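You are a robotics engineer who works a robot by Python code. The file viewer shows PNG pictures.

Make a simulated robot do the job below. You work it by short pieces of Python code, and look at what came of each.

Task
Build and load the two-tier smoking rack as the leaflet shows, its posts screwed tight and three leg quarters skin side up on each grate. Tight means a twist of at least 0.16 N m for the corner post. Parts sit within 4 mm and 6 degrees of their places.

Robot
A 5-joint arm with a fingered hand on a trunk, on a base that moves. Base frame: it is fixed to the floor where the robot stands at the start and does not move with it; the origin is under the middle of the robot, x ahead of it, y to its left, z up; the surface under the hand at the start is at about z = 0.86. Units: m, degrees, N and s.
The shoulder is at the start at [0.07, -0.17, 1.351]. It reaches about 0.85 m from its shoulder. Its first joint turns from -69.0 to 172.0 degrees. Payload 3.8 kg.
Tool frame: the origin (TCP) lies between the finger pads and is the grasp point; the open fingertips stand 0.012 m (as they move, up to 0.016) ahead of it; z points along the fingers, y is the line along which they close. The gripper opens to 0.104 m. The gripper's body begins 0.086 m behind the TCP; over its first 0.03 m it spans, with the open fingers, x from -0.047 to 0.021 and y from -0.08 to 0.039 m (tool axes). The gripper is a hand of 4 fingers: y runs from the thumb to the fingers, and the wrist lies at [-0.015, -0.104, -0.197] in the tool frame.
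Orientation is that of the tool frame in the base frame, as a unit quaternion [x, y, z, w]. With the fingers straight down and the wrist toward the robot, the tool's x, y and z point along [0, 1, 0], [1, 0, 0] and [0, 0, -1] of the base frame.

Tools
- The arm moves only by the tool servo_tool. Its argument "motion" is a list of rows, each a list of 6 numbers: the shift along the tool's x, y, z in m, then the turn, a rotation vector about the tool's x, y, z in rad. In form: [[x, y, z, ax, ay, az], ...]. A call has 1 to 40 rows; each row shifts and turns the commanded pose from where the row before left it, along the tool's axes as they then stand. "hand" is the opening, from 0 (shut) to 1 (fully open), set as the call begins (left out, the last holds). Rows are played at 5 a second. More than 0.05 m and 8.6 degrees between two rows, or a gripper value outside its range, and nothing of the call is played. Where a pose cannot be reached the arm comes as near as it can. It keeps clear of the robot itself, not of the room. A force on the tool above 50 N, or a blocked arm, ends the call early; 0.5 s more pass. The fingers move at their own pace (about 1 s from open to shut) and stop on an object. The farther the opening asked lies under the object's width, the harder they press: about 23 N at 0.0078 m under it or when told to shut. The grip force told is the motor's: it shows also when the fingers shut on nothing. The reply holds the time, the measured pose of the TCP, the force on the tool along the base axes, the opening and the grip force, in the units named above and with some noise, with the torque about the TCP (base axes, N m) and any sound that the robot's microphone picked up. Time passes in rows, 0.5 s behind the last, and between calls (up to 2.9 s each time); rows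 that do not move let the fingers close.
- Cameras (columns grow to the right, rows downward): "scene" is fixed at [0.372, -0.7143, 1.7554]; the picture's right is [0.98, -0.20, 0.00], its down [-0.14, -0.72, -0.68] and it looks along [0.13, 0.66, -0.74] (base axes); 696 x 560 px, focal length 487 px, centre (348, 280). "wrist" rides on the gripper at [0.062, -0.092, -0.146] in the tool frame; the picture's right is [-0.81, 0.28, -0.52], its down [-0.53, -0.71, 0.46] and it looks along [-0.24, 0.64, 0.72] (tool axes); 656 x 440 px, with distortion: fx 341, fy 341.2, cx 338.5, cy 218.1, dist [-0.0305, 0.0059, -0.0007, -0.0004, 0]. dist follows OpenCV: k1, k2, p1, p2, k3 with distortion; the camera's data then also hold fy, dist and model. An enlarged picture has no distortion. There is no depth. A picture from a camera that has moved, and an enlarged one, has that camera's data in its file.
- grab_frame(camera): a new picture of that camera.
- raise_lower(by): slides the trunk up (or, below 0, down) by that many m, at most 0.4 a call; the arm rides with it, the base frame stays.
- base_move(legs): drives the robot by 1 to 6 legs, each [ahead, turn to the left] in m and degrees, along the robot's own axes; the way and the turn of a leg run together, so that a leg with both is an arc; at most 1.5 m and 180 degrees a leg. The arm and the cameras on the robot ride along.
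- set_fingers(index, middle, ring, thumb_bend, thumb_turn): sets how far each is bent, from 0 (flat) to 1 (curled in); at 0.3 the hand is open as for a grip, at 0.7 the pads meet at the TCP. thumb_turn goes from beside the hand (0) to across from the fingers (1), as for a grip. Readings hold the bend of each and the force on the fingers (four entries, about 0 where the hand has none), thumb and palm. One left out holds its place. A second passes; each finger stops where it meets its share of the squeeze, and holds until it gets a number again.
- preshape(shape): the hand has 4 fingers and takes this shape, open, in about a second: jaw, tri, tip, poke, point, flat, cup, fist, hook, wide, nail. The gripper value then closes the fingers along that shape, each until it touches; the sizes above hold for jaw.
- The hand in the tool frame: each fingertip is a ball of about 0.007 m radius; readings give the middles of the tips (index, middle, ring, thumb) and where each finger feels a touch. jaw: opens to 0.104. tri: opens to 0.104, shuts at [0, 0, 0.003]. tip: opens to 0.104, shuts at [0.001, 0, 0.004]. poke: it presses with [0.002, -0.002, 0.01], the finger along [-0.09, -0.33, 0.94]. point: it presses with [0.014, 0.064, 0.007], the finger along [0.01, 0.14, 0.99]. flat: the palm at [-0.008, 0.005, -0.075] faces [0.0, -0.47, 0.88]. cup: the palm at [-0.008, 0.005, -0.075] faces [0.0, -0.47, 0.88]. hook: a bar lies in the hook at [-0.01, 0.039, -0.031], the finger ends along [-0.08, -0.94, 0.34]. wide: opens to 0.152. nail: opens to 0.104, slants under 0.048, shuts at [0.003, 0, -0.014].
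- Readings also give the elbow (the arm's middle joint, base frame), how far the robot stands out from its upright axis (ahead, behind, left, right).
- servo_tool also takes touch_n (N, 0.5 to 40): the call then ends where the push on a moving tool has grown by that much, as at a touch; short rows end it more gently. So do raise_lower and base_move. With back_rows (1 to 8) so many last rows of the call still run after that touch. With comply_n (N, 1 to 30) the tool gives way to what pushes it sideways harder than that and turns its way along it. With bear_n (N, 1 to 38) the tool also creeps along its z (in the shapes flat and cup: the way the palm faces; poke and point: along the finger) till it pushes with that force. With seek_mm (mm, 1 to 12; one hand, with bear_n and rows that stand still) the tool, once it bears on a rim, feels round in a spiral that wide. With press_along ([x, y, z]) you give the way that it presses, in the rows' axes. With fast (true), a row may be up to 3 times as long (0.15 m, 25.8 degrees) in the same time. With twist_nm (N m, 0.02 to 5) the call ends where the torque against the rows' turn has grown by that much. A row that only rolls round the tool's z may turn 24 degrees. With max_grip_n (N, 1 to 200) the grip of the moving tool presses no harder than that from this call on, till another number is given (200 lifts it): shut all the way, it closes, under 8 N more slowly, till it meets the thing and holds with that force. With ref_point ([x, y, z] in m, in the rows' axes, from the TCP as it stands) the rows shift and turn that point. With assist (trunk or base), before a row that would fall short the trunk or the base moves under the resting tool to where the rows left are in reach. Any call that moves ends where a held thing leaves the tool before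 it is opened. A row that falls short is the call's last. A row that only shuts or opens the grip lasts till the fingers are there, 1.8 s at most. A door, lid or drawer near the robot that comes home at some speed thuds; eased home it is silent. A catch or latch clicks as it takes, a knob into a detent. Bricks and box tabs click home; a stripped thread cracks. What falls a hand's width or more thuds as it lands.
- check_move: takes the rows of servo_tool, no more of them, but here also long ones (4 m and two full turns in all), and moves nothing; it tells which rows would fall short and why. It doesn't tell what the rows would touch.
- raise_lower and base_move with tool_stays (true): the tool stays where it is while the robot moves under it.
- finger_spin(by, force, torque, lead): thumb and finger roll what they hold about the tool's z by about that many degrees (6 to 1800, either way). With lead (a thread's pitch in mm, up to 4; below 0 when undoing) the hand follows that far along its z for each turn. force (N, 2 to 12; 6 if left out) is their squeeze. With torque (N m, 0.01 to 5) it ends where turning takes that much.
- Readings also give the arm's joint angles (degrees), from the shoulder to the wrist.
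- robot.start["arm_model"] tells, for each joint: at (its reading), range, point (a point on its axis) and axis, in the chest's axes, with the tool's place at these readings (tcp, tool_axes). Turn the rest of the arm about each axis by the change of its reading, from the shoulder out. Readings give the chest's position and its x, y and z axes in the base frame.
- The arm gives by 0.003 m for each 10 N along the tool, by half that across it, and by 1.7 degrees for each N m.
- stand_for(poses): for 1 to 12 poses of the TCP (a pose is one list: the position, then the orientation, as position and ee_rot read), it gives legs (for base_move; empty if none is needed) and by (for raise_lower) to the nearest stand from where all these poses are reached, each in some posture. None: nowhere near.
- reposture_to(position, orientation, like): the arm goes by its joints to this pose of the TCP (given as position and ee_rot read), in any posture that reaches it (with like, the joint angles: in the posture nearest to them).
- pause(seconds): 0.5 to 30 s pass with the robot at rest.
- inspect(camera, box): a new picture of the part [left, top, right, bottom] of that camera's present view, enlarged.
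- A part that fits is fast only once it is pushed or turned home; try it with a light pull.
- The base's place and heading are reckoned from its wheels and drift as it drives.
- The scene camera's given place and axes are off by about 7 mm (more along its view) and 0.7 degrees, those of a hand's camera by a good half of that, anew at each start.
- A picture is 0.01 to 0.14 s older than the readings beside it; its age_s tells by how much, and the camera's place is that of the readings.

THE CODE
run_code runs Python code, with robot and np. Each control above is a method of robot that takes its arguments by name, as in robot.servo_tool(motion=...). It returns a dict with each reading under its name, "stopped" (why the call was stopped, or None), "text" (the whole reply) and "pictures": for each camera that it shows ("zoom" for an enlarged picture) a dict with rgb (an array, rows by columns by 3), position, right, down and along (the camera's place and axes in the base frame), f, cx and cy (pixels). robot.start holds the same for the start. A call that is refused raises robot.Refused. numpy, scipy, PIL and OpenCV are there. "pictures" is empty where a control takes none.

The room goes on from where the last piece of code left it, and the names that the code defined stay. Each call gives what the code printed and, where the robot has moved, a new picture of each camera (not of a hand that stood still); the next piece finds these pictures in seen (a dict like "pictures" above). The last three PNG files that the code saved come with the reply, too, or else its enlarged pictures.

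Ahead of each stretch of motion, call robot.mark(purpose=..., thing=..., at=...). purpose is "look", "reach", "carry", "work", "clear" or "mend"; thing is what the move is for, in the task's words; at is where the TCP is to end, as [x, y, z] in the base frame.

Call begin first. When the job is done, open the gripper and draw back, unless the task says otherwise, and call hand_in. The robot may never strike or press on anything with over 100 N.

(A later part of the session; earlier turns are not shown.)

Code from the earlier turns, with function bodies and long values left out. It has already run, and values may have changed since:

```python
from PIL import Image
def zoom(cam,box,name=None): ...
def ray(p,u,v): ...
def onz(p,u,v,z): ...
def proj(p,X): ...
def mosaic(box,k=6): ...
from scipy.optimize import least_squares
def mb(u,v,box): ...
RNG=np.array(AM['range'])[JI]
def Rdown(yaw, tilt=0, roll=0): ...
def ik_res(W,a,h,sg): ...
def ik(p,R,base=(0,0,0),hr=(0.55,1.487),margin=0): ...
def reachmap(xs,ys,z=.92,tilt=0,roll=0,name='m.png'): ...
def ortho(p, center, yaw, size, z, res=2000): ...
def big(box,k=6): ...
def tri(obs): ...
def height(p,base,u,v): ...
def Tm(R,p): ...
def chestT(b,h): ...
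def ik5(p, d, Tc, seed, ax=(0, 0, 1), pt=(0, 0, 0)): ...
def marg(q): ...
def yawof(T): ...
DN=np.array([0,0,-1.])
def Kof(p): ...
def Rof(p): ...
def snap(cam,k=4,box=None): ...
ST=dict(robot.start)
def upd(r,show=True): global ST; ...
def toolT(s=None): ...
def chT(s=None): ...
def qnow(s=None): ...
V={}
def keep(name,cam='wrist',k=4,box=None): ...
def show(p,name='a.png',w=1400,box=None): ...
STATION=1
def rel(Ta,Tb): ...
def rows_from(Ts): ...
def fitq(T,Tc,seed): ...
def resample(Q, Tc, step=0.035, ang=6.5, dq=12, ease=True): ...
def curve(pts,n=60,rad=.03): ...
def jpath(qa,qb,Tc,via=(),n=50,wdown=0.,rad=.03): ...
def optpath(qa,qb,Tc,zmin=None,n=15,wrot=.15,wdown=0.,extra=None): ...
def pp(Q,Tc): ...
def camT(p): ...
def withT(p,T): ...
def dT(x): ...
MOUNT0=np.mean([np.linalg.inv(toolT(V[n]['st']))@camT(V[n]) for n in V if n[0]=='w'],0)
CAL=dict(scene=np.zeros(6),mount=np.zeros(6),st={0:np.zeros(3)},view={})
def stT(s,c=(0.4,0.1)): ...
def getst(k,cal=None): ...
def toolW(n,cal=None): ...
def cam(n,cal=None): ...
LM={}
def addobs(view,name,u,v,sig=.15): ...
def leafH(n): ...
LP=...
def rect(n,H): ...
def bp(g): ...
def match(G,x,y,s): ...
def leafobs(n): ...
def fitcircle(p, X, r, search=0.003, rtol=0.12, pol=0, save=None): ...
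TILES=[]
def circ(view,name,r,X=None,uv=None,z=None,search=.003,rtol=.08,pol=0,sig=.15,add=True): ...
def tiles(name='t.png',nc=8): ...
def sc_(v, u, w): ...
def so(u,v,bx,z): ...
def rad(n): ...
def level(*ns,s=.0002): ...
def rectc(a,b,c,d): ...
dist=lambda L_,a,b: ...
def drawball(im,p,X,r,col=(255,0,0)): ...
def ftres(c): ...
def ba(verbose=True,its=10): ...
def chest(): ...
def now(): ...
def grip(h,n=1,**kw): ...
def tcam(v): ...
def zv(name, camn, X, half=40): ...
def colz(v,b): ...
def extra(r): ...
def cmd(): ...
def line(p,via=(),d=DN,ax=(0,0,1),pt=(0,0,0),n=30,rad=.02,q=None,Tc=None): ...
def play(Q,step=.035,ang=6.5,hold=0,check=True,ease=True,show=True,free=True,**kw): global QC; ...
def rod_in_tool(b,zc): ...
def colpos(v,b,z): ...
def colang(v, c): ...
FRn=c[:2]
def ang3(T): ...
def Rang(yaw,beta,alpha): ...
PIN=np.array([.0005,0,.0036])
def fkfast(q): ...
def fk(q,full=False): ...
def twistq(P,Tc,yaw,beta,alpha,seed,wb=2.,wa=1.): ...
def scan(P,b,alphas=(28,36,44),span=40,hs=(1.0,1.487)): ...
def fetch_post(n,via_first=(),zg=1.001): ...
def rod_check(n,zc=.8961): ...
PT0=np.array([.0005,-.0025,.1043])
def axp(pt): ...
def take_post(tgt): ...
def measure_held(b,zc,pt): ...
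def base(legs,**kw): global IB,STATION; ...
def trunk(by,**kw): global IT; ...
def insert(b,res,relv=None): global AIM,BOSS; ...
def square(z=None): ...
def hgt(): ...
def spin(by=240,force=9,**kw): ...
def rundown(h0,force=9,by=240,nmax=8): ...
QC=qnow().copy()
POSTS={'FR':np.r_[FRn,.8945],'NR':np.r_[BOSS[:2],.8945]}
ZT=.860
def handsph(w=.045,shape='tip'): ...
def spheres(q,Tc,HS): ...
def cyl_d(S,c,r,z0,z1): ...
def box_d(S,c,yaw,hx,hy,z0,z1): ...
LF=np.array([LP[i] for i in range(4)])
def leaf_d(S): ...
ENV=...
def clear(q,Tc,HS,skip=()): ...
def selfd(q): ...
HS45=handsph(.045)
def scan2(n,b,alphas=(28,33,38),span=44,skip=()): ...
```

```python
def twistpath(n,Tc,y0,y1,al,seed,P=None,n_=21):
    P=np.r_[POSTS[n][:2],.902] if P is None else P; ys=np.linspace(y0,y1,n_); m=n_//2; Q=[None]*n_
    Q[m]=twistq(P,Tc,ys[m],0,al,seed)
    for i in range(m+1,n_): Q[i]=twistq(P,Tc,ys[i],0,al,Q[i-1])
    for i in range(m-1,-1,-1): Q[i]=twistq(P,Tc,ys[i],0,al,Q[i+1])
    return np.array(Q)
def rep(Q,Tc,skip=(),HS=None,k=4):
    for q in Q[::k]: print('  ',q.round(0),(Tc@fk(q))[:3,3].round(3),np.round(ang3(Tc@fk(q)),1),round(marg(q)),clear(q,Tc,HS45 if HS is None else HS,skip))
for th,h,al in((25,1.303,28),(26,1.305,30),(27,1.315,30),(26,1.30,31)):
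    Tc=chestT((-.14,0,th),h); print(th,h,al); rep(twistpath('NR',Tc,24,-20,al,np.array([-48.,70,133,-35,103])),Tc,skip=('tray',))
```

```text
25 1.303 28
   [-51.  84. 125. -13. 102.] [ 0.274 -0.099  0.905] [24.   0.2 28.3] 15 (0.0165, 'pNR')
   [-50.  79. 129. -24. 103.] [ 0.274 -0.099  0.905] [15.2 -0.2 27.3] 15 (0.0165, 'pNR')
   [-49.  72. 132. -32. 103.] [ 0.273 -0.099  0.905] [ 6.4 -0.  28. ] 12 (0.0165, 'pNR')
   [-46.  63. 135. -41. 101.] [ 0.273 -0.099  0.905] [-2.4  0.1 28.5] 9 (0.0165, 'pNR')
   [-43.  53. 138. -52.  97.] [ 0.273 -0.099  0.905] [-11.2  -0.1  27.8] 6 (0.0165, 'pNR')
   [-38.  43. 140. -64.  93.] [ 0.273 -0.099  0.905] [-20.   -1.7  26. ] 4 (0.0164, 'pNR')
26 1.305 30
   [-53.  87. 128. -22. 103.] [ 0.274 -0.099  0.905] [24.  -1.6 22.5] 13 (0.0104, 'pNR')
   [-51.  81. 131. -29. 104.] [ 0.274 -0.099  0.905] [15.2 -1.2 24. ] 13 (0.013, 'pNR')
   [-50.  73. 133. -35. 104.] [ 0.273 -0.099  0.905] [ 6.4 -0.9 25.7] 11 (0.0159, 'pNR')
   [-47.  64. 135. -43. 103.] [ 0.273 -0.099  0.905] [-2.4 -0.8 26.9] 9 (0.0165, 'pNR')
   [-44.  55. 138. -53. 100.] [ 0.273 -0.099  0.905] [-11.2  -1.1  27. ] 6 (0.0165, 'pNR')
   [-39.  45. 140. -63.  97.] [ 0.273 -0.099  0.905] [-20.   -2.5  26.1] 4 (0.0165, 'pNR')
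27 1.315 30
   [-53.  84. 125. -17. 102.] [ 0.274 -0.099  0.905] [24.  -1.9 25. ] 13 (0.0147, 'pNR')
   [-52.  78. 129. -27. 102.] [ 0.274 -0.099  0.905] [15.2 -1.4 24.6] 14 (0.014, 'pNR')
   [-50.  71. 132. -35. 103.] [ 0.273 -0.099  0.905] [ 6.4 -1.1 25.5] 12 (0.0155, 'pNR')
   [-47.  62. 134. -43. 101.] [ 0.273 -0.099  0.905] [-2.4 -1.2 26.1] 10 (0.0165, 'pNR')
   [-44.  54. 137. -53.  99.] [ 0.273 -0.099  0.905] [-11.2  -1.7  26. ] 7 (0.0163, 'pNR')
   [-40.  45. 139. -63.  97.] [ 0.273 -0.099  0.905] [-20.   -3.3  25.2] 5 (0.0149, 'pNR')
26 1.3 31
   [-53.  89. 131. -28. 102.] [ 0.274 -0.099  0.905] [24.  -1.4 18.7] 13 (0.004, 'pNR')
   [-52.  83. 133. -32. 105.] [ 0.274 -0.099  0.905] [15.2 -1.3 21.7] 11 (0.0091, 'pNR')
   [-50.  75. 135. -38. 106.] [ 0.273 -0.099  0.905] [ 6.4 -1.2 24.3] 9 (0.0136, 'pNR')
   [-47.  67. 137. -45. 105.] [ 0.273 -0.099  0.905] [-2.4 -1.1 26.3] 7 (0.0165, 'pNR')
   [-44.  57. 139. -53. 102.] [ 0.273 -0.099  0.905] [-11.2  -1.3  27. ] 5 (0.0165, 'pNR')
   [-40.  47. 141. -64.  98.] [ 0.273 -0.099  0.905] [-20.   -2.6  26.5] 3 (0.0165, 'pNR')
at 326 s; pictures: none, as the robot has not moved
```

```python
def bpose():
    Tc=chest(); return (Tc[0,3],Tc[1,3],np.degrees(np.arctan2(Tc[1,0],Tc[0,0])))
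def tplan(n,b,y0,y1,al,seed):
    P=np.r_[POSTS[n][:2],.902]; R=Rang((y0+y1)/2,0,al); s=ik(P-R@PIN,R,b,hr=(1.0,1.487))
    h,q,m=min(s,key=lambda o:np.abs(o[1]-seed).sum()); return h,twistpath(n,chestT(b,h),y0,y1,al,q)
def safepath(qa,qb,Tc,HS,margin=.025,skip=(),n=13,wrot=.12,held=None):
    s=np.linspace(0,1,n)[:,None]; envs=[f for k,f in ENV.items() if k not in skip]
    HS2=HS if held is None else np.vstack([HS,held])
    def mk(x,s=s): x=x.reshape(3,5); return qa+(qb-qa)*s+np.sin(np.pi*s)*x[0]+np.sin(2*np.pi*s)*x[1]+np.sin(3*np.pi*s)*x[2]
    def dists(q): S=spheres(q,Tc,HS2); return np.array([f(S).min() for f in envs])
    da,db=dists(qa),dists(qb)
    def f(x):
        Q=mk(x); Ts=[Tc@fk(q) for q in Q]; r=[]
        for i in range(n-1):
            d=rel(Ts[i],Ts[i+1]); r+=list(d[:3])+list(wrot*d[3:])+list((Q[i+1]-Q[i])*.0015)
        for i in range(1,n-1):
            r+=list(.02*(np.maximum(0,RNG[:,0]+4-Q[i])+np.maximum(0,Q[i]-RNG[:,1]+4)))
            mg=np.minimum(margin,np.minimum(da+.12*s[i,0],db+.12*(1-s[i,0]))); r+=list(6*np.maximum(0,mg-dists(Q[i])))
        return np.array(r)
    x=least_squares(f,np.zeros(15),x_scale=10.,max_nfev=15).x
    Q=mk(x,np.linspace(0,1,50)[:,None]); print('   path clearance',min(clear(q,Tc,HS2,skip) for q in Q),'margin',round(min(marg(q) for q in Q))); return Q
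b=bpose(); print(b); hT,QT=tplan('NR',(b[0],b[1],25),24,-16,28,np.array([-48.,70,133,-35,103])); print(hT)
Qa=line(cmd()[:3,3]+[0,0,.035]); Qb=safepath(Qa[-1],QT[0],chest(),HS45); Q=np.vstack([Qa,Qb[1:]]); pp(resample(Q,chest()),chest())
print([clear(QT[0],chestT((b[0],b[1],th),1.4617),HS45) for th in(10,15,20,25)])
print([clear(QT[0],chestT((b[0],b[1],25),h),HS45) for h in np.linspace(1.46,hT,6)])
print(robot.check_move(motion=rows_from([chest()@fk(q) for q in resample(Q,chest())]))['text'])
```

```text
(np.float64(-0.1406357142857143), np.float64(-0.0007000000000000001), np.float64(9.904901132691181))
1.3009680839885662
   path clearance (0.0222, 'pNR') margin 6
[-14.   2. 129. -77.   4.] [ 0.272 -0.098  1.017] [ 0. -0. -1.] 7 [-0.1  -0.18  1.13]
[-13.   3. 131. -81.   4.] [ 0.272 -0.098  1.035] [ 0. -0. -1.] 7 [-0.09 -0.18  1.12]
[-14.   4. 135. -82.   7.] [ 0.271 -0.105  1.053] [ 0.03  0.01 -1.  ] 5 [-0.09 -0.19  1.13]
[-19.   8. 137. -75.  15.] [ 0.267 -0.12   1.056] [ 0.11  0.04 -0.99] 2 [-0.11 -0.22  1.13]
[-25.  15. 138. -66.  24.] [ 0.261 -0.136  1.059] [ 0.19  0.08 -0.98] -1 [-0.14 -0.26  1.15]
[-30.  23. 138. -57.  35.] [ 0.254 -0.151  1.061] [ 0.25  0.13 -0.96] -3 [-0.15 -0.31  1.18]
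[-35.  31. 138. -49.  46.] [ 0.248 -0.164  1.062] [ 0.27  0.19 -0.94] -3 [-0.15 -0.35  1.21]
[-39.  41. 136. -43.  57.] [ 0.243 -0.174  1.064] [ 0.26  0.25 -0.93] -2 [-0.14 -0.4   1.24]
[-42.  51. 135. -36.  68.] [ 0.24  -0.182  1.065] [ 0.22  0.31 -0.92] 0 [-0.12 -0.44  1.28]
[-45.  62. 133. -30.  79.] [ 0.238 -0.189  1.066] [ 0.16  0.37 -0.92] 2 [-0.08 -0.47  1.33]
[-48.  72. 130. -23.  90.] [ 0.236 -0.196  1.066] [ 0.07  0.42 -0.91] 5 [-0.04 -0.48  1.37]
[-51.  81. 127. -17.  99.] [ 0.235 -0.202  1.065] [-0.03  0.44 -0.9 ] 8 [-0.01 -0.49  1.41]
[-52.  85. 126. -15. 103.] [ 0.234 -0.204  1.066] [-0.08  0.45 -0.89] 9 [ 0.01 -0.49  1.42]
[(0.0929, 'pNR'), (0.0597, 'pNR'), (0.0347, 'pNR'), (0.033, 'pNR')]
[(0.0316, 'pNR'), (0.0165, 'pNR'), (0.0165, 'pNR'), (0.0165, 'pNR'), (0.0165, 'pNR'), (0.0081, 'tray')]
every row is in reach
fingertips at the last pose, as now bent (base frame): [[0.248, -0.199, 1.062], [0.236, -0.234, 1.106], [0.237, -0.254, 1.107], [0.221, -0.205, 1.063]]
at 326 s; pictures: scene, wrist
```

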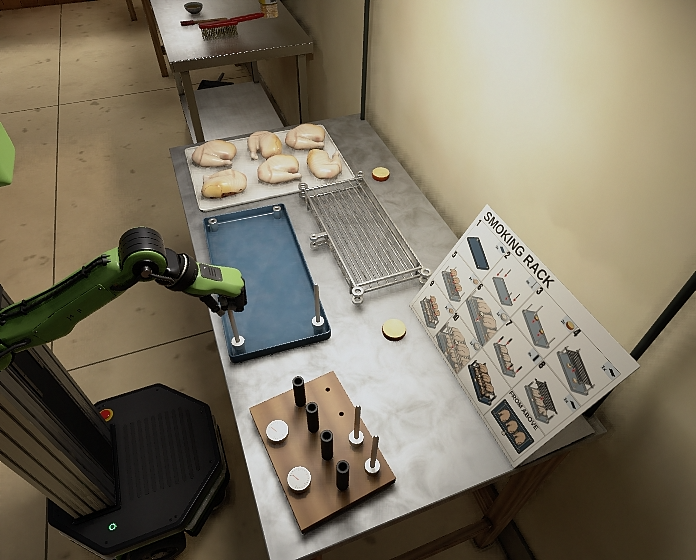

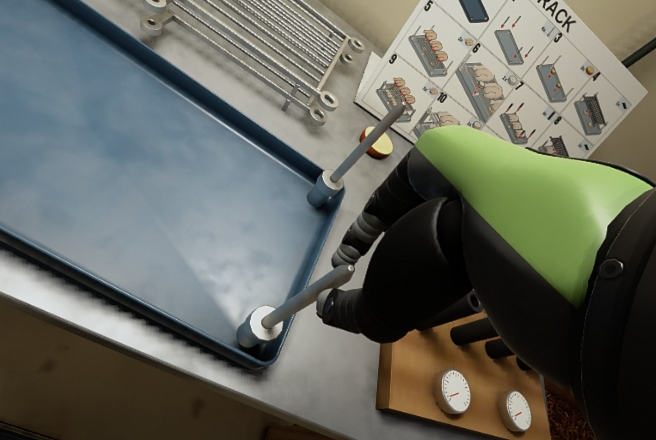

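```python
robot.mark(purpose='reach',thing='corner post',at=[*POSTS['NR'][:2],.905])
play(Q,hand=.45)
base([[0,15.1]])
b=bpose(); hT,QT=tplan('NR',b,24,-16,28,np.array([-48.,70,133,-35,103])); print(b,hT,QT[0],QC)
def locate_post(n,zc=.9085):
    # collar seen by the wrist camera, placed via the arm's own pose estimate
    zv('wt','wrist',np.r_[POSTS[n][:2],zc],40); Tw=toolW('wt'); cw=circ('wt','held',.0133,X=np.r_[POSTS[n][:2],zc],add=False,search=.006); tiles()
    ct=np.linalg.inv(Tw)@np.r_[cw,1]; X=(now()@ct)[:3]; print('collar in tool',ct[:3],'world',X,'was',POSTS[n]); return X
Xc=locate_post('NR')
```

```text
t 329.5 stop None p [0.2364, -0.2048, 1.0656] yaw 8.8 zax [-0.076  0.452 -0.889] F [0.7, 0.1, 0.0] Tq [-0.01, 0.01, 0.0] w 0.0451 g 0.1 q [-51.5, 85.3, 0.0, 125.6, 0.0, -14.8, 103.2] chest [-0.1411, -0.0009, 1.4614]
   rows 12 now [ 0.2354 -0.2046  1.0655] err [ 1.2 -1.1  0.5  1.3  0.4 -2.9] []
t 331.0 stop None p [0.2755, -0.1022, 1.0652] yaw 23.7 zax [-0.188  0.418 -0.889] F [0.6, -1.1, 1.3] Tq [0.0, -0.06, 0.02] w 0.0451 g 0.1 q [-51.5, 85.4, 0.0, 125.6, 0.0, -14.8, 103.2] chest [-0.1405, -0.0008, 1.4615]
   base [-0.1444, 0.0004, 24.7] chest yaw 24.65 []
(np.float64(-0.1405), np.float64(-0.0008), np.float64(24.645475399529786)) 1.2965448709860692 [-51.6012  87.4085 127.486  -17.6732 103.8715] [-51.5482  85.2495 125.7196 -14.8351 103.0632]
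collar in tool [-0.0696  0.0004  0.1429] world [ 0.2734 -0.099   0.9067] was [ 0.2732 -0.0971  0.8945]
at 331 s; pictures: scene, wrist, t.png
```

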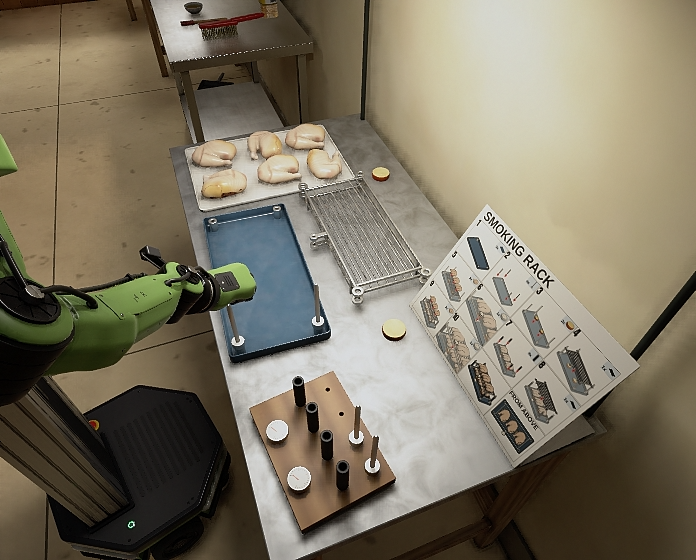

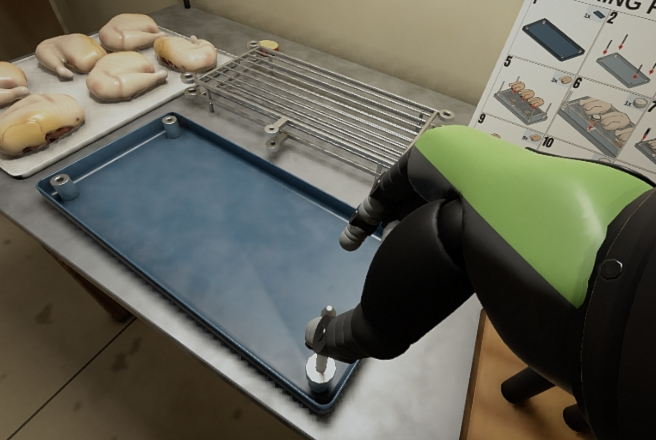

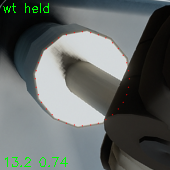

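```python
POSTS['NR'][:2]=Xc[:2]
hT,QT=tplan('NR',b,24,-16,28,np.array([-48.,70,133,-35,103])); print(hT,QT[0],(cmd()@np.r_[PIN,1]))
dz=.9025-(cmd()@np.r_[PIN,1])[2]; print(dz,hT-chest()[2,3])
trunk(dz,touch_n=8)
QT=twistpath('NR',chest(),24,-16,28,QT[10]); rep(QT,chest(),skip=('tray',)); print(QC,now()@np.r_[PIN,1])
zv('wt','wrist',now()[:3,3],70); show(V['wt'],'a.png',800)
```

```text
1.2994939031259023 [-51.5831  86.1021 126.0569 -15.2021 103.3682] [ 0.2734 -0.0997  1.0626  1.    ]
-0.16012342071766594 -0.16213209687409758
t 341.4 stop None p [0.2755, -0.1032, 0.9056] yaw 23.6 zax [-0.188  0.418 -0.889] F [-0.2, -0.7, -0.7] Tq [0.03, -0.02, 0.0] w 0.0451 g 0.0 q [-51.5, 85.3, 0.0, 125.5, 0.0, -14.6, 103.1] chest [-0.1411, -0.0001, 1.3008]
   trunk []
   [-51.  85. 125. -13. 103.] [ 0.274 -0.101  0.905] [24.  0. 28.] 15 (0.0165, 'pNR')
   [-51.  81. 129. -23. 104.] [ 0.274 -0.101  0.905] [16.  -0.2 27.1] 15 (0.0165, 'pNR')
   [-49.  74. 132. -31. 104.] [ 0.274 -0.101  0.905] [ 8.  -0.  27.9] 12 (0.0165, 'pNR')
   [-47.  66. 134. -38. 103.] [ 0.273 -0.101  0.905] [ 0.   0.2 28.6] 10 (0.0165, 'pNR')
   [-44.  57. 137. -47. 100.] [ 0.273 -0.101  0.905] [-8.   0.2 28.6] 7 (0.0165, 'pNR')
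   [-40.  48. 139. -58.  95.] [ 0.273 -0.101  0.905] [-16.   -0.4  27.2] 5 (0.0165, 'pNR')
[-51.5482  85.2495 125.7196 -14.8351 103.0632] [ 0.2736 -0.1     0.9016  1.    ]
at 341 s; pictures: scene, wrist, a.png
```

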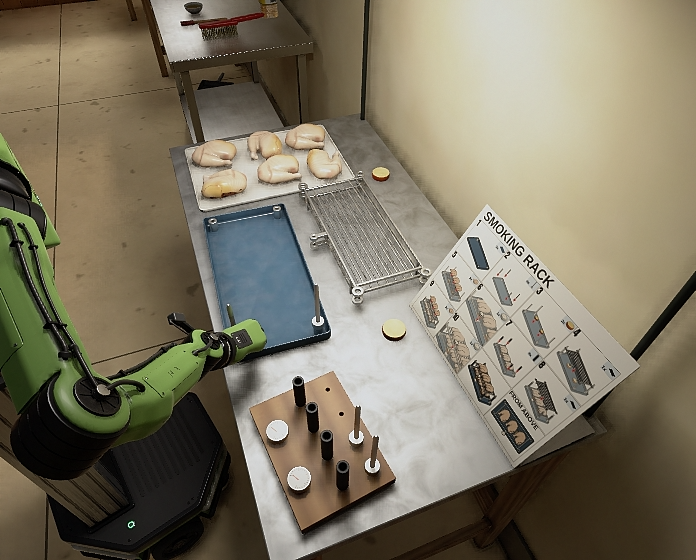

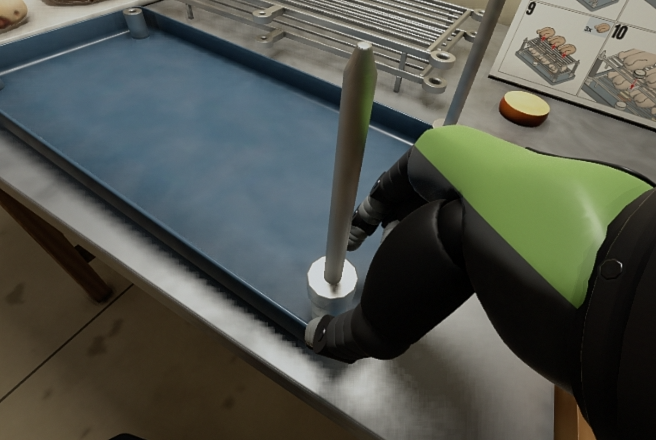

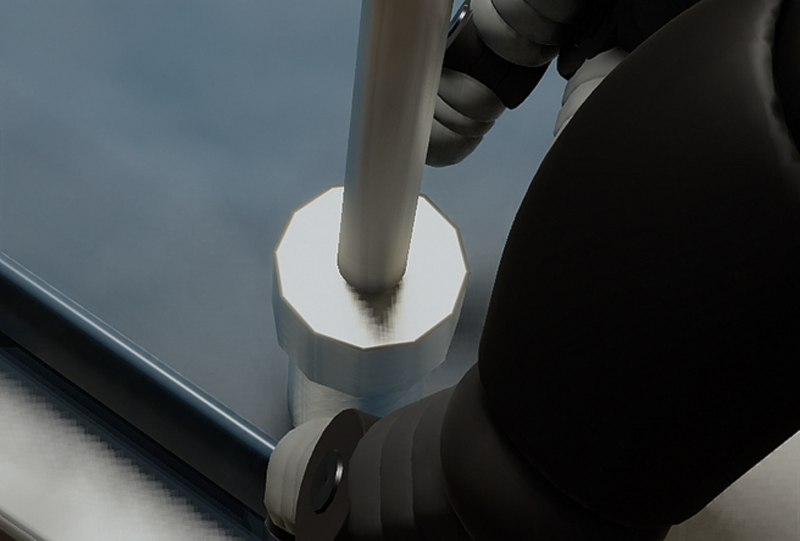

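```python
Xc=locate_post('NR'); a0=colang('wt',colpos('wt',Xc,.9085)); print('ang',a0)
e=Xc-[0,0,.007]-(now()@np.r_[PIN,1])[:3]; print('pinch error',e)
if np.linalg.norm(e)<.0025:
    robot.mark(purpose='work',thing='corner post',at=now()[:3,3].tolist())
    grip(0,2,max_grip_n=200)
    zv('wt','wrist',now()[:3,3],70); show(V['wt'],'a.png',800)
```

```text
collar in tool [ 0.0045 -0.0013  0.0002] world [ 0.2716 -0.0987  0.9064] was [ 0.2734 -0.099   0.8945]
ang 5.5
pinch error [-0.002   0.0014 -0.0021]
at 341 s; pictures: t.png
```

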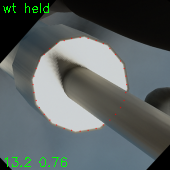

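```python
DIFF=[]
_zv=zv
def zv(name,camn,X,half=40):
    p=_zv(name,camn,X,half)
    if camn=='wrist':
        Tg=camT(p); Tf=np.linalg.inv(stT(getst(STATION)))@now()@MOUNT0; d=rel(Tf@np.linalg.inv(MOUNT0),Tg@np.linalg.inv(MOUNT0)); DIFF.append(d)
        V[name]=p=withT(p,Tf@np.linalg.inv(MOUNT0)@dT(d*.3)@MOUNT0)
    return p
Pc=np.array([.2712,-.0990,.902])
QT=twistpath('NR',chest(),24,-16,28,QT[10],P=Pc)
robot.mark(purpose='work',thing='corner post',at=(chest()@fk(QT[0]))[:3,3].tolist())
play(np.array([QC,QT[0]]),ease=False,hold=3,hand=0,max_grip_n=200,free=False); print(ST['finger forces'],ST['fingertips'])
zv('wt','wrist',now()[:3,3],70); show(V['wt'],'a.png',800)
```

```text
t 342.7 stop None p [0.2729, -0.1018, 0.9052] yaw 24.0 zax [-0.192  0.411 -0.891] F [1.3, 1.2, -0.4] Tq [0.06, -0.02, -0.01] w 0.0208 g 22.6 q [-51.7, 86.1, 0.0, 125.9, 0.0, -15.1, 103.3] chest [-0.1407, -0.0007, 1.302]
   rows 4 now [ 0.2737 -0.1017  0.9059] err [ 0.8 -1.1  1.4 -1.4  2.6 -1.2] ['mean force: [0.05, 0.24, 0.0]', 'touch: [[0.0003, 0.0132, 0.0052], -, -, [-0.0002, -0.015, 0.0031]]']
[6.3, 0.0, 0.0, 0.0, 4.5, 0.1] [[-0.0001, 0.0194, 0.005], [-0.0093, -0.0045, -0.0468], [-0.0241, -0.0069, -0.0555], [-0.0005, -0.0195, 0.0037]]
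at 343 s; pictures: scene, wrist, a.png
```

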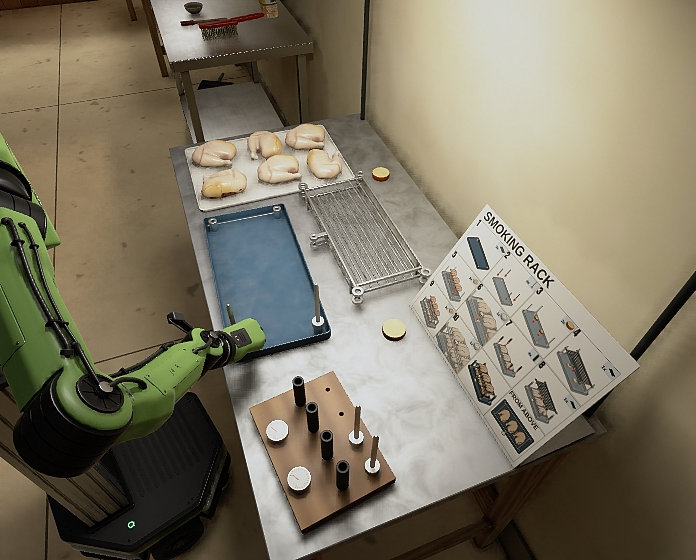

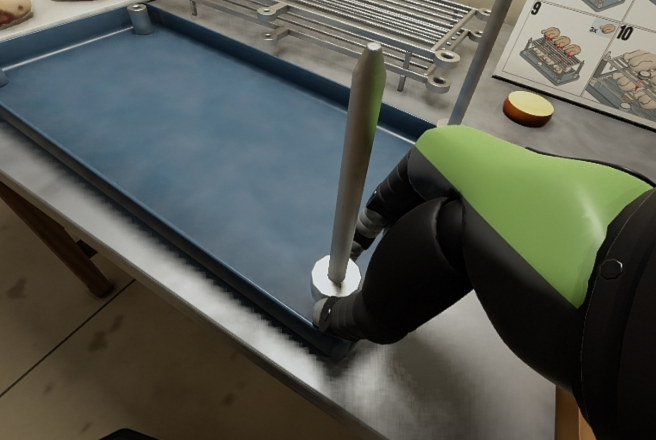

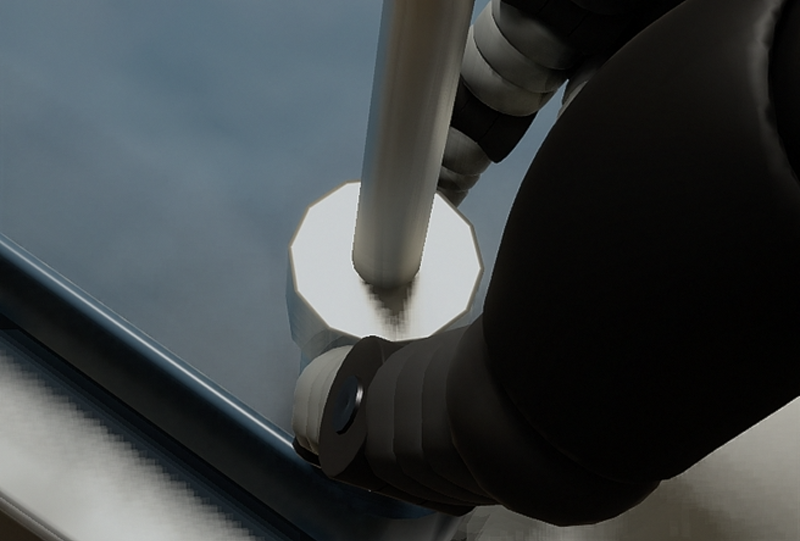

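```python
def colang_now(c):
    zv('wt','wrist',np.r_[c[:2],.9085],40); cw=circ('wt','held',.0133,X=np.r_[c[:2],.9085],add=False,search=.005); TILES.clear(); return colang('wt',cw),cw
print(colang_now(Pc))
r=play(QT[:13],ang=2.,ease=False,twist_nm=.22,free=False); print(ST['finger forces'],ST['fingertips'],np.round(ang3(now()),1))
print(colang_now(Pc)); show(V['wt'],'a.png',700)
```

```text
(np.float64(5.5), array([ 0.2719, -0.0996,  0.9085]))
t 347.5 stop stopped in row 12: the torque grew by the amount asked; the commanded pose is now the measured one p [0.2731, -0.1014, 0.906] yaw 4.8 zax [-0.036  0.465 -0.884] F [0.7, 0.9, 0.4] Tq [-0.01, -0.01, 0.19] w 0.019 g 23.2 q [-48.5, 71.2, 0.0, 133.1, 0.0, -34.1, 103.6] chest [-0.1405, -0.0004, 1.3015]
   rows 13 now [ 0.2724 -0.1014  0.906 ] err [ -0.2  -1.    0.4 -41.4   8.1  75.5] ['touch: [[-0.0006, 0.0136, 0.0036], -, -, [-0.0007, -0.0145, 0.0019]]', 'stopped in row 12: the torque grew by the amount asked; the commanded pose is now the measured one']
[23.6, 0.0, 0.0, 0.0, 22.9, 0.1] [[0.0003, 0.0176, 0.004], [-0.0083, -0.0012, -0.0592], [-0.0244, -0.0045, -0.0651], [-0.0012, -0.0176, 0.0023]] [ 4.9  0.  27.8]
(np.float64(23.5), array([ 0.272 , -0.0992,  0.9085]))
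at 347 s; pictures: scene, wrist, a.png
```

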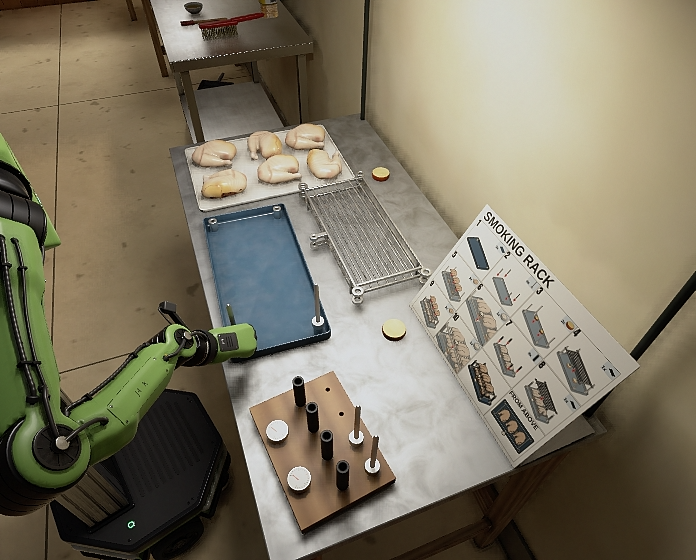

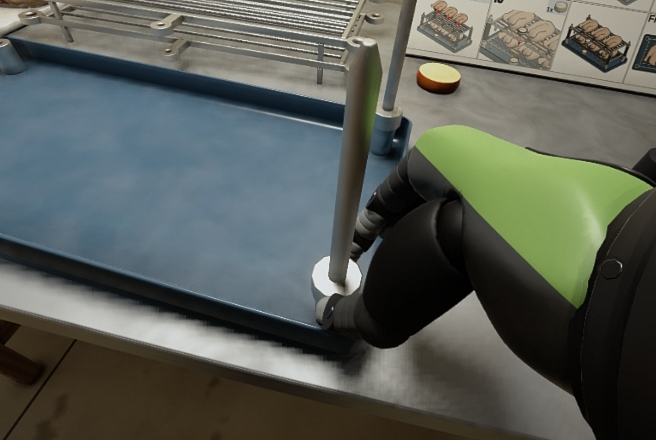

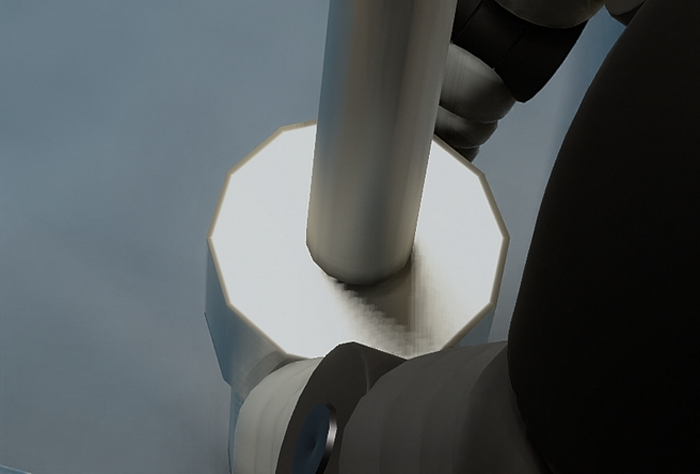

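```python
QC=qnow().copy(); y=ang3(now())[0]; Pn=(now()@np.r_[PIN,1])[:3]
Q2=twistpath('NR',chest(),y,y-5,ang3(now())[2],QC,P=Pn,n_=5); Q2[0]=QC
r=play(Q2,ang=2.,ease=False,free=False,hold=1); print(ST['finger forces'],np.round(ang3(now()),1))
r=upd(robot.pause(seconds=.5))
print(colang_now(Pc))
```

```text
t 349.0 stop None p [0.2729, -0.1011, 0.9061] yaw 0.4 zax [-0.     0.476 -0.88 ] F [1.2, 1.2, 0.4] Tq [0.0, -0.01, 0.27] w 0.0189 g 22.7 q [-47.2, 66.5, 0.0, 134.5, 0.0, -38.5, 102.7] chest [-0.1404, -0.0005, 1.3015]
   rows 4 now [ 0.2727 -0.1013  0.9062] err [-0.2 -0.5  0.1 -1.9 -0.9  4.4] ['touch: [[0.0008, 0.0141, 0.004], -, -, [-0.001, -0.0138, 0.0027]]']
[24.3, 0.0, 0.1, 0.0, 23.4, 0.0] [ 0.2  0.2 28.3]
t 349.5 stop None p [0.2729, -0.1011, 0.9061] yaw 0.4 zax [-0.     0.476 -0.88 ] F [1.2, -0.1, 1.0] Tq [0.0, 0.01, 0.26] w 0.0189 g 22.6 q [-47.2, 66.5, 0.0, 134.5, 0.0, -38.4, 102.7] chest [-0.1404, -0.0005, 1.3015]
(np.float64(21.0), array([ 0.2723, -0.0992,  0.9085]))
at 350 s; pictures: scene, wrist, 400_zoom.png
```

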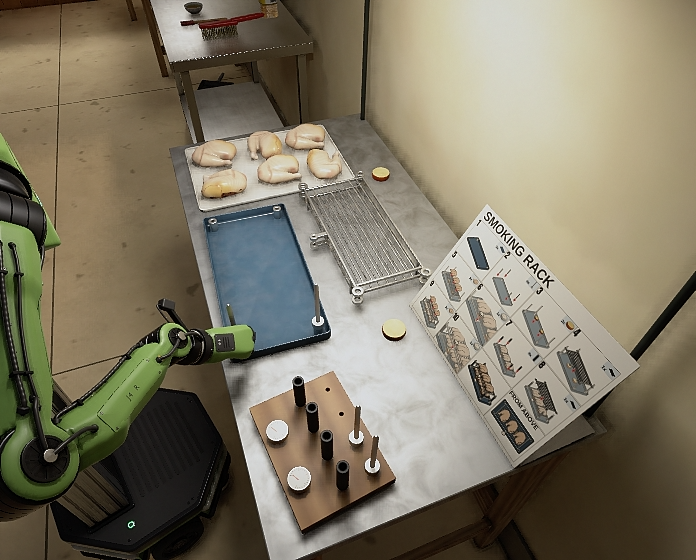

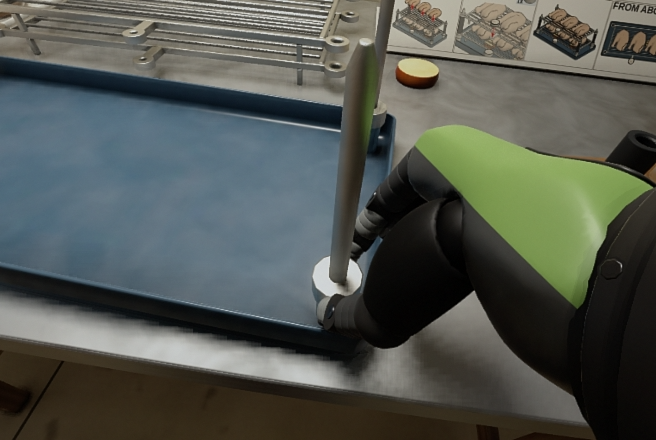

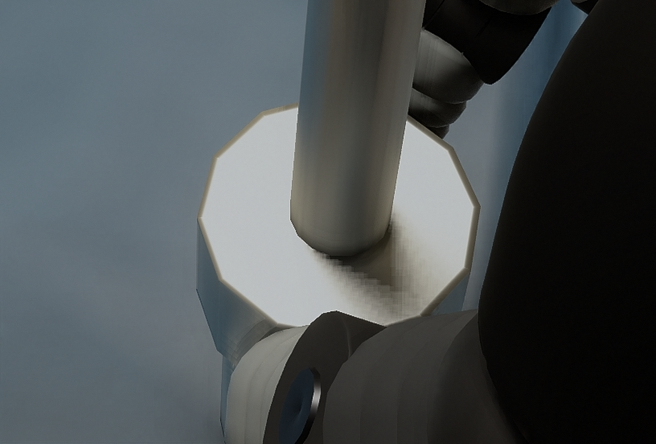

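```python
def sols(p,b,h,d=DN,ax=(0,0,1),pt=(0,0,0),pr=True):
    out=[]; Tc=chestT(b,h)
    for seed in ([10,0,100,-70,0],[10,30,80,-70,50],[-10,50,70,-70,100],[-50,120,110,-25,130],[-40,80,110,-30,100],[-40,70,70,-60,150],[-50,100,80,40,60],[30,40,50,-60,60]):
        q,e=ik5(np.array(p,float),d,Tc,np.array(seed,float),ax,pt); q=(q+180)%360-180
        if e<1e-5 and marg(q)>0 and not any(np.abs(q-o).max()<1 for o in out): out.append(q)
    if pr:
        for q in out: print('    ',np.round(p,3),b[2],h,q.round(0),'m',round(marg(q)),'yaw',round(yawof(Tc@fk(q))))
    return out
for h in(1.46,1.485):
    for n,th in(('col3',24.7),('col4',48),('col4',40)):
        for z in(1.001,1.06): sols(np.r_[LM[n][:2],z],(-.14,0,th),h)
    for n,th in(('FL',48),('NL',48),('NL',52)):
        for z in(1.015,1.06): sols(np.r_[LM[n][:2],z],(-.14,0,th),h)
```

```text
[ 0.476 -0.347  1.001] 24.7 1.46 [  21.   39.   64. -100.  104.] m 15 yaw -98
     [ 0.476 -0.347  1.06 ] 24.7 1.46 [-54. 100.  81.   5. 106.] m 12 yaw 18
     [ 0.494 -0.404  1.06 ] 48 1.46 [-53.  74.  27.  62.  76.] m 13 yaw 46
     [ 0.494 -0.404  1.001] 40 1.46 [-52.  77.  54.  22.  97.] m 14 yaw 16
     [ 0.494 -0.404  1.06 ] 40 1.46 [-53.  82.  41.  50.  80.] m 13 yaw 42
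     [0.398 0.341 1.015] 48 1.46 [ 23.   2.  84. -70.   3.] m 25 yaw 45
     [0.398 0.341 1.06 ] 48 1.46 [ 25.   2.  90. -78.   3.] m 25 yaw 45
     [0.223 0.32  1.015] 48 1.46 [  3. -14. 110. -78. -23.] m 9 yaw 68
     [0.223 0.32  1.06 ] 48 1.46 [  6. -15. 116. -88. -25.] m 8 yaw 70
     [0.223 0.32  1.015] 52 1.46 [  1.  -9. 113. -78. -16.] m 14 yaw 65
     [0.223 0.32  1.06 ] 52 1.46 [  4. -10. 119. -87. -17.] m 13 yaw 66
     [ 0.476 -0.347  1.001] 24.7 1.485 [ 16.  38.  65. -92.  98.] m 23 yaw -87
     [ 0.476 -0.347  1.06 ] 24.7 1.485 [  29.   39.   58. -110.  113.] m 5 yaw -115
     [ 0.476 -0.347  1.06 ] 24.7 1.485 [-65. 110.  87. -18. 139.] m 1 yaw -9
     [ 0.494 -0.404  1.06 ] 48 1.485 [-52.  72.  30.  54.  79.] m 14 yaw 39
     [ 0.494 -0.404  1.06 ] 40 1.485 [-52.  80.  46.  40.  85.] m 14 yaw 33
     [0.398 0.341 1.015] 48 1.485 [ 22.   2.  80. -65.   3.] m 25 yaw 45
     [0.398 0.341 1.06 ] 48 1.485 [ 23.   2.  87. -74.   3.] m 25 yaw 45
     [0.223 0.32  1.015] 48 1.485 [  1. -13. 106. -73. -22.] m 10 yaw 67
     [0.223 0.32  1.06 ] 48 1.485 [  4. -14. 113. -82. -24.] m 9 yaw 69
     [0.223 0.32  1.015] 52 1.485 [ -0.  -9. 109. -73. -15.] m 14 yaw 64
     [0.223 0.32  1.06 ] 52 1.485 [  2. -10. 116. -82. -16.] m 13 yaw 65
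at 350 s; pictures: none, as the robot has not moved
```

```python
robot.mark(purpose='clear',thing='corner post',at=(now()[:3,3]+[0,0,.183]).tolist())
grip(.45,1)
trunk(1.485-chest()[2,3])
HS30=handsph(.03)
Tc=chest(); tgt=np.r_[LM['col3'][:2],1.001]; pt=(.0005,-.0003,0)
qg,_=ik5(tgt+[0,0,.013],DN,Tc,np.array([16.,38,65,-92,98]),pt=pt)
Qd=line(tgt+[0,0,.045],pt=pt,q=qg)[::-1]
Q=np.vstack([safepath(QC,Qd[0],Tc,HS45,margin=.03),Qd[1:]]); pp(resample(Q,Tc),Tc); print(min(clear(q,Tc,HS30) for q in Qd),clear(line(tgt,pt=pt,q=qg)[-1],Tc,HS30,('col3',)))
```

```text
t 351.4 stop None p [0.2729, -0.1013, 0.906] yaw -0.2 zax [ 0.003  0.474 -0.88 ] F [0.2, 0.4, 0.4] Tq [0.02, -0.03, -0.01] w 0.0476 g 0.1 q [-47.1, 66.0, 0.0, 134.6, 0.0, -38.9, 102.5] chest [-0.1404, -0.0006, 1.3015]
    [0.0, 0.0, 0.0, 0.1, 0.1, 0.1] [[0.0004, 0.0308, 0.0042], [-0.0086, -0.0041, -0.0471], [-0.0242, -0.0068, -0.0553], [0.0002, -0.0312, 0.0035]] ['mean force: [0.17, -0.1, 0.48]']
t 354.1 stop None p [0.273, -0.1013, 1.0882] yaw -0.2 zax [ 0.002  0.473 -0.881] F [-0.2, -0.3, -0.1] Tq [-0.01, -0.03, 0.03] w 0.0476 g 0.0 q [-47.3, 66.2, 0.0, 134.7, 0.0, -39.0, 102.6] chest [-0.1405, -0.0006, 1.4861]
   trunk []
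   path clearance (0.0261, 'col3') margin 9
[-47.  66. 135. -39. 103.] [ 0.272 -0.102  1.091] [ 0.    0.47 -0.88] 0 [ 0.05 -0.44  1.37]
[-46.  65. 134. -42. 103.] [ 0.281 -0.11   1.088] [ 0.03  0.46 -0.89] -3 [ 0.05 -0.44  1.37]
[-44.  63. 134. -47. 104.] [ 0.295 -0.125  1.085] [ 0.08  0.42 -0.9 ] -9 [ 0.04 -0.44  1.36]
[-42.  61. 133. -53. 105.] [ 0.308 -0.14   1.081] [ 0.12  0.39 -0.91] -15 [ 0.04 -0.43  1.34]
[-39.  58. 132. -57. 106.] [ 0.321 -0.156  1.076] [ 0.16  0.35 -0.92] -21 [ 0.03 -0.43  1.33]
[-37.  56. 130. -62. 106.] [ 0.333 -0.172  1.071] [ 0.2   0.31 -0.93] -27 [ 0.03 -0.42  1.32]
[-33.  53. 127. -67. 106.] [ 0.347 -0.188  1.066] [ 0.22  0.27 -0.94] -34 [ 0.03 -0.41  1.3 ]
[-30.  51. 125. -71. 106.] [ 0.36  -0.204  1.059] [ 0.24  0.23 -0.94] -40 [ 0.03 -0.4   1.28]
[-25.  48. 121. -76. 105.] [ 0.373 -0.22   1.054] [ 0.25  0.18 -0.95] -46 [ 0.03 -0.38  1.27]
[-21.  46. 118. -80. 105.] [ 0.385 -0.235  1.049] [ 0.25  0.13 -0.96] -52 [ 0.04 -0.37  1.26]
[-17.  44. 114. -85. 104.] [ 0.398 -0.251  1.047] [ 0.24  0.08 -0.97] -57 [ 0.06 -0.36  1.25]
[-12.  43. 110. -90. 104.] [ 0.409 -0.266  1.047] [ 0.22  0.04 -0.98] -63 [ 0.07 -0.35  1.24]
[ -7.  43. 105. -94. 104.] [ 0.42  -0.282  1.049] [ 0.19 -0.   -0.98] -69 [ 0.09 -0.34  1.23]
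[ -3.  42. 100. -98. 104.] [ 0.431 -0.297  1.051] [ 0.16 -0.03 -0.99] -75 [ 0.11 -0.32  1.23]
[   2.   42.   94. -101.  104.] [ 0.441 -0.311  1.054] [ 0.13 -0.05 -0.99] -81 [ 0.12 -0.31  1.23]
[   7.   41.   88. -103.  105.] [ 0.451 -0.324  1.055] [ 0.09 -0.06 -0.99] -87 [ 0.14 -0.3   1.24]
[  12.   41.   81. -105.  105.] [ 0.46  -0.334  1.054] [ 0.06 -0.06 -1.  ] -93 [ 0.16 -0.29  1.24]
[  18.   40.   73. -105.  106.] [ 0.468 -0.342  1.051] [ 0.03 -0.04 -1.  ] -99 [ 0.18 -0.28  1.25]
[  23.   39.   64. -105.  107.] [ 0.475 -0.347  1.047] [ 0.01 -0.01 -1.  ] -104 [ 0.2  -0.27  1.26]
[  22.   39.   64. -102.  105.] [ 0.476 -0.347  1.035] [ 0.  0. -1.] -100 [ 0.2  -0.27  1.25]
[ 19.  39.  65. -97. 101.] [ 0.476 -0.347  1.021] [ 0.  0. -1.] -94 [ 0.19 -0.27  1.25]
[ 18.  39.  65. -95. 100.] [ 0.476 -0.347  1.014] [-0.  0. -1.] -91 [ 0.18 -0.27  1.24]
(0.0077, 'col3') (0.0091, 'col4')
at 354 s; pictures: scene, wrist
```

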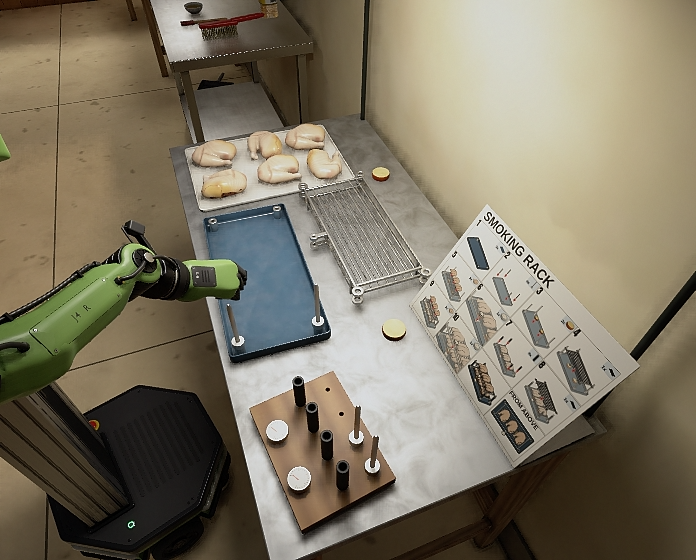

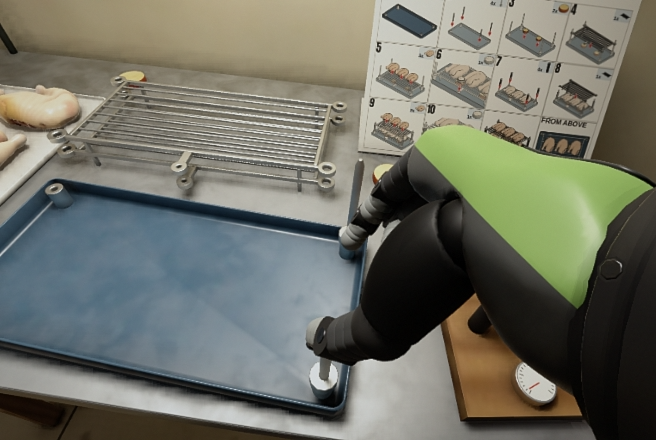

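```python
keep('w11',k=3,box=(0,40,440,300))
robot.mark(purpose='reach',thing='corner post',at=tgt.tolist())
play(Q,ang=7.5,hand=.3)
d=rod_check('col3'); T=now(); corr=T[:3,:3]@np.r_[d[:2]-[.0005,-.0003],0]; print('corr',corr,'vs model',tgt-T[:3,3])
```

```text
t 358.2 stop None p [0.4753, -0.3472, 1.0131] yaw -91.4 zax [-0.002 -0.004 -1.   ] F [-0.4, 0.8, 0.7] Tq [-0.04, 0.01, 0.01] w 0.0298 g 0.0 q [17.6, 38.7, 0.0, 66.1, 0.0, -95.8, 99.8] chest [-0.1406, -0.0003, 1.4861]
   rows 18 now [ 0.4739 -0.3474  1.0149] err [ 2.  -0.4  0.9  4.2  2.8  0.8] []
rod in tool [-0.0003  0.0036  0.0036]
corr [-0.0009 -0.0039  0.    ] vs model [ 0.0026  0.0006 -0.0139]
at 358 s; pictures: scene, wrist, 409_zoom.png, 410_zoom.png, 413_zoom.png
```

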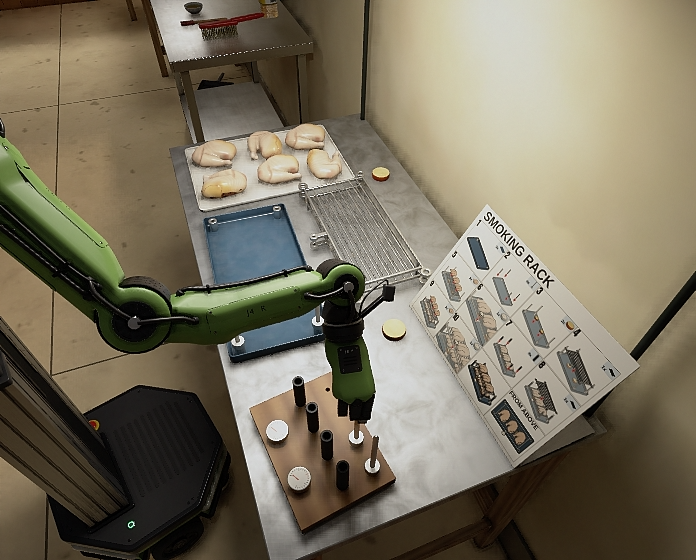

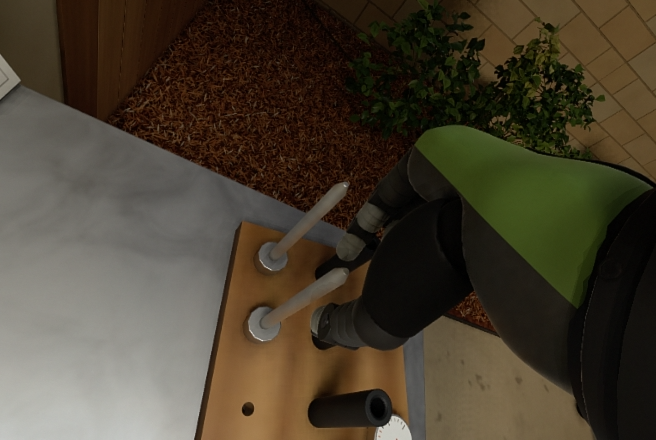

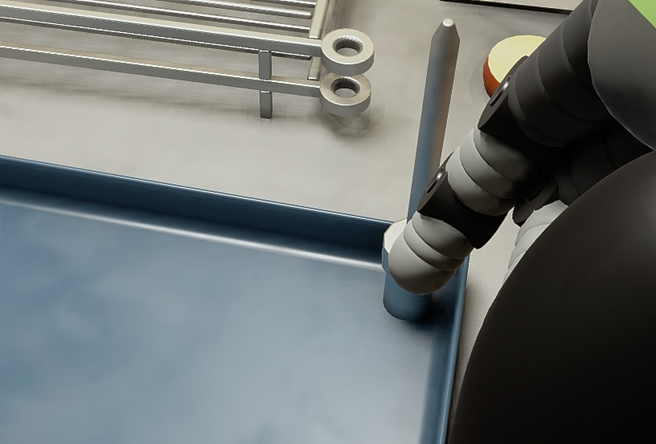

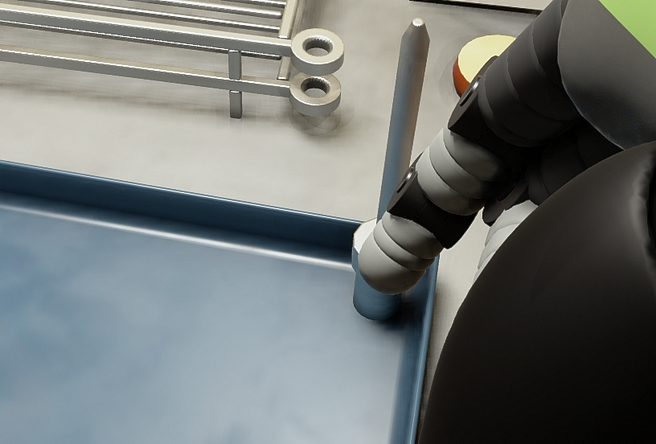

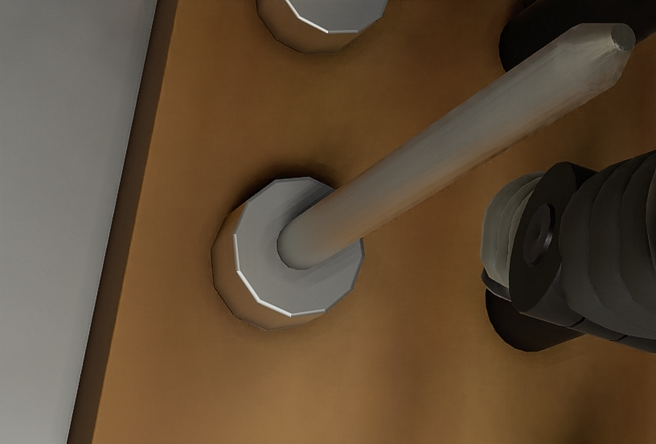

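```python
def register(pairs,st=.002,sr=.012,sm=.0007):
    # pairs: (true xy, seen xy) in the present world estimate
    c=chest()[:2,3]; A_=[np.diag([1/st,1/st,1/sr])]; y=[np.zeros(3)]
    for t,s in pairs:
        r=np.array(s[:2])-c; A_.append(np.array([[1,0,-r[1]],[0,1,r[0]]])/sm); y.append((np.array(t[:2])-s[:2])/sm)
    x=np.linalg.lstsq(np.vstack(A_),np.concatenate(y),rcond=None)[0]
    M=stT(x,c)@stT(getst(STATION)); th=np.arctan2(M[1,0],M[0,0]); c0=np.array([.4,.1,0,1]); t=(M@c0-c0)[:2]
    CAL['st'][STATION]=np.r_[t,th]; print('   registered',(x*[1e3,1e3,57.3]).round(2),'res',[(((stT(x,c)@np.r_[s[:2],0,1])[:2]-t_[:2])*1e3).round(1) for t_,s in pairs],'base',np.round(bpose(),4))
def seen_circle(name,r,X,half=35,search=.007,**kw):
    zv('wt','wrist',X,half); return circ('wt',name,r,X=X,add=False,search=search,**kw)
pairs=[(LM[n],seen_circle(n,.0133,LM[n])) for n in('col3','col4')]; tiles(); register(pairs)
POSTS['NR'][:2]=[.2733,-.0968]
d=rod_check('col3'); T=now(); corr=T[:3,:3]@np.r_[d[:2]-[.0005,-.0003],0]; print('corr',corr,'vs model',tgt-T[:3,3])
tg=np.r_[T[:2,3]+corr[:2]+(T[:3,:3]@[.0005,-.0003,0])[:2],1.001]
zr=take_post(tg); PT0[2]=zr; print(zr); del ENV['col3']
```

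```text
registered [0.3  0.03 0.41] res [array([0.1, 0.2]), array([-0.1, -0.1])] base [-0.1403 -0.0004 25.0208]
rod in tool [-0.0005  0.0037  0.0036]
corr [-0.001 -0.004  0.   ] vs model [-0.0002 -0.0039 -0.0139]
t 359.0 stop None p [0.4725, -0.3525, 0.9993] yaw -90.6 zax [-0.002  0.    -1.   ] F [0.1, -0.3, 0.0] Tq [0.01, -0.01, 0.02] w 0.0218 g 0.0 q [17.0, 38.4, 0.0, 64.1, 0.0, -92.7, 99.6] chest [-0.1405, -0.001, 1.4852]
   rows 2 now [ 0.4752 -0.3474  1.001 ] err [ 0.5 -0.5 -0.   0.9  1.4 -2.3] ['touch: [[0.0022, 0.0063, 0.002], -, -, [0.0011, -0.0035, 0.0005]]']
t 360.6 stop None p [0.4729, -0.3526, 0.9992] yaw -90.6 zax [-0.002  0.    -1.   ] F [-0.1, 1.4, 0.5] Tq [0.03, -0.02, 0.01] w 0.0113 g 9.3 q [17.0, 38.4, 0.0, 64.0, 0.0, -92.6, 99.6] chest [-0.1403, -0.001, 1.4852]
    [6.8, 0.0, 0.0, 0.1, 6.8, 0.1] [[0.001, 0.01, 0.0029], [-0.0073, -0.0043, -0.0539], [-0.0257, -0.0056, -0.0629], [-0.0002, -0.0104, 0.0019]] ['mean force: [0.25, 0.3, 0.21]', 'touch: [[0.0011, 0.0052, 0.0022], -, -, [0.0009, -0.0041, 0.0018]]']
0.1043069103088129
at 361 s; pictures: scene, wrist, t.png
```

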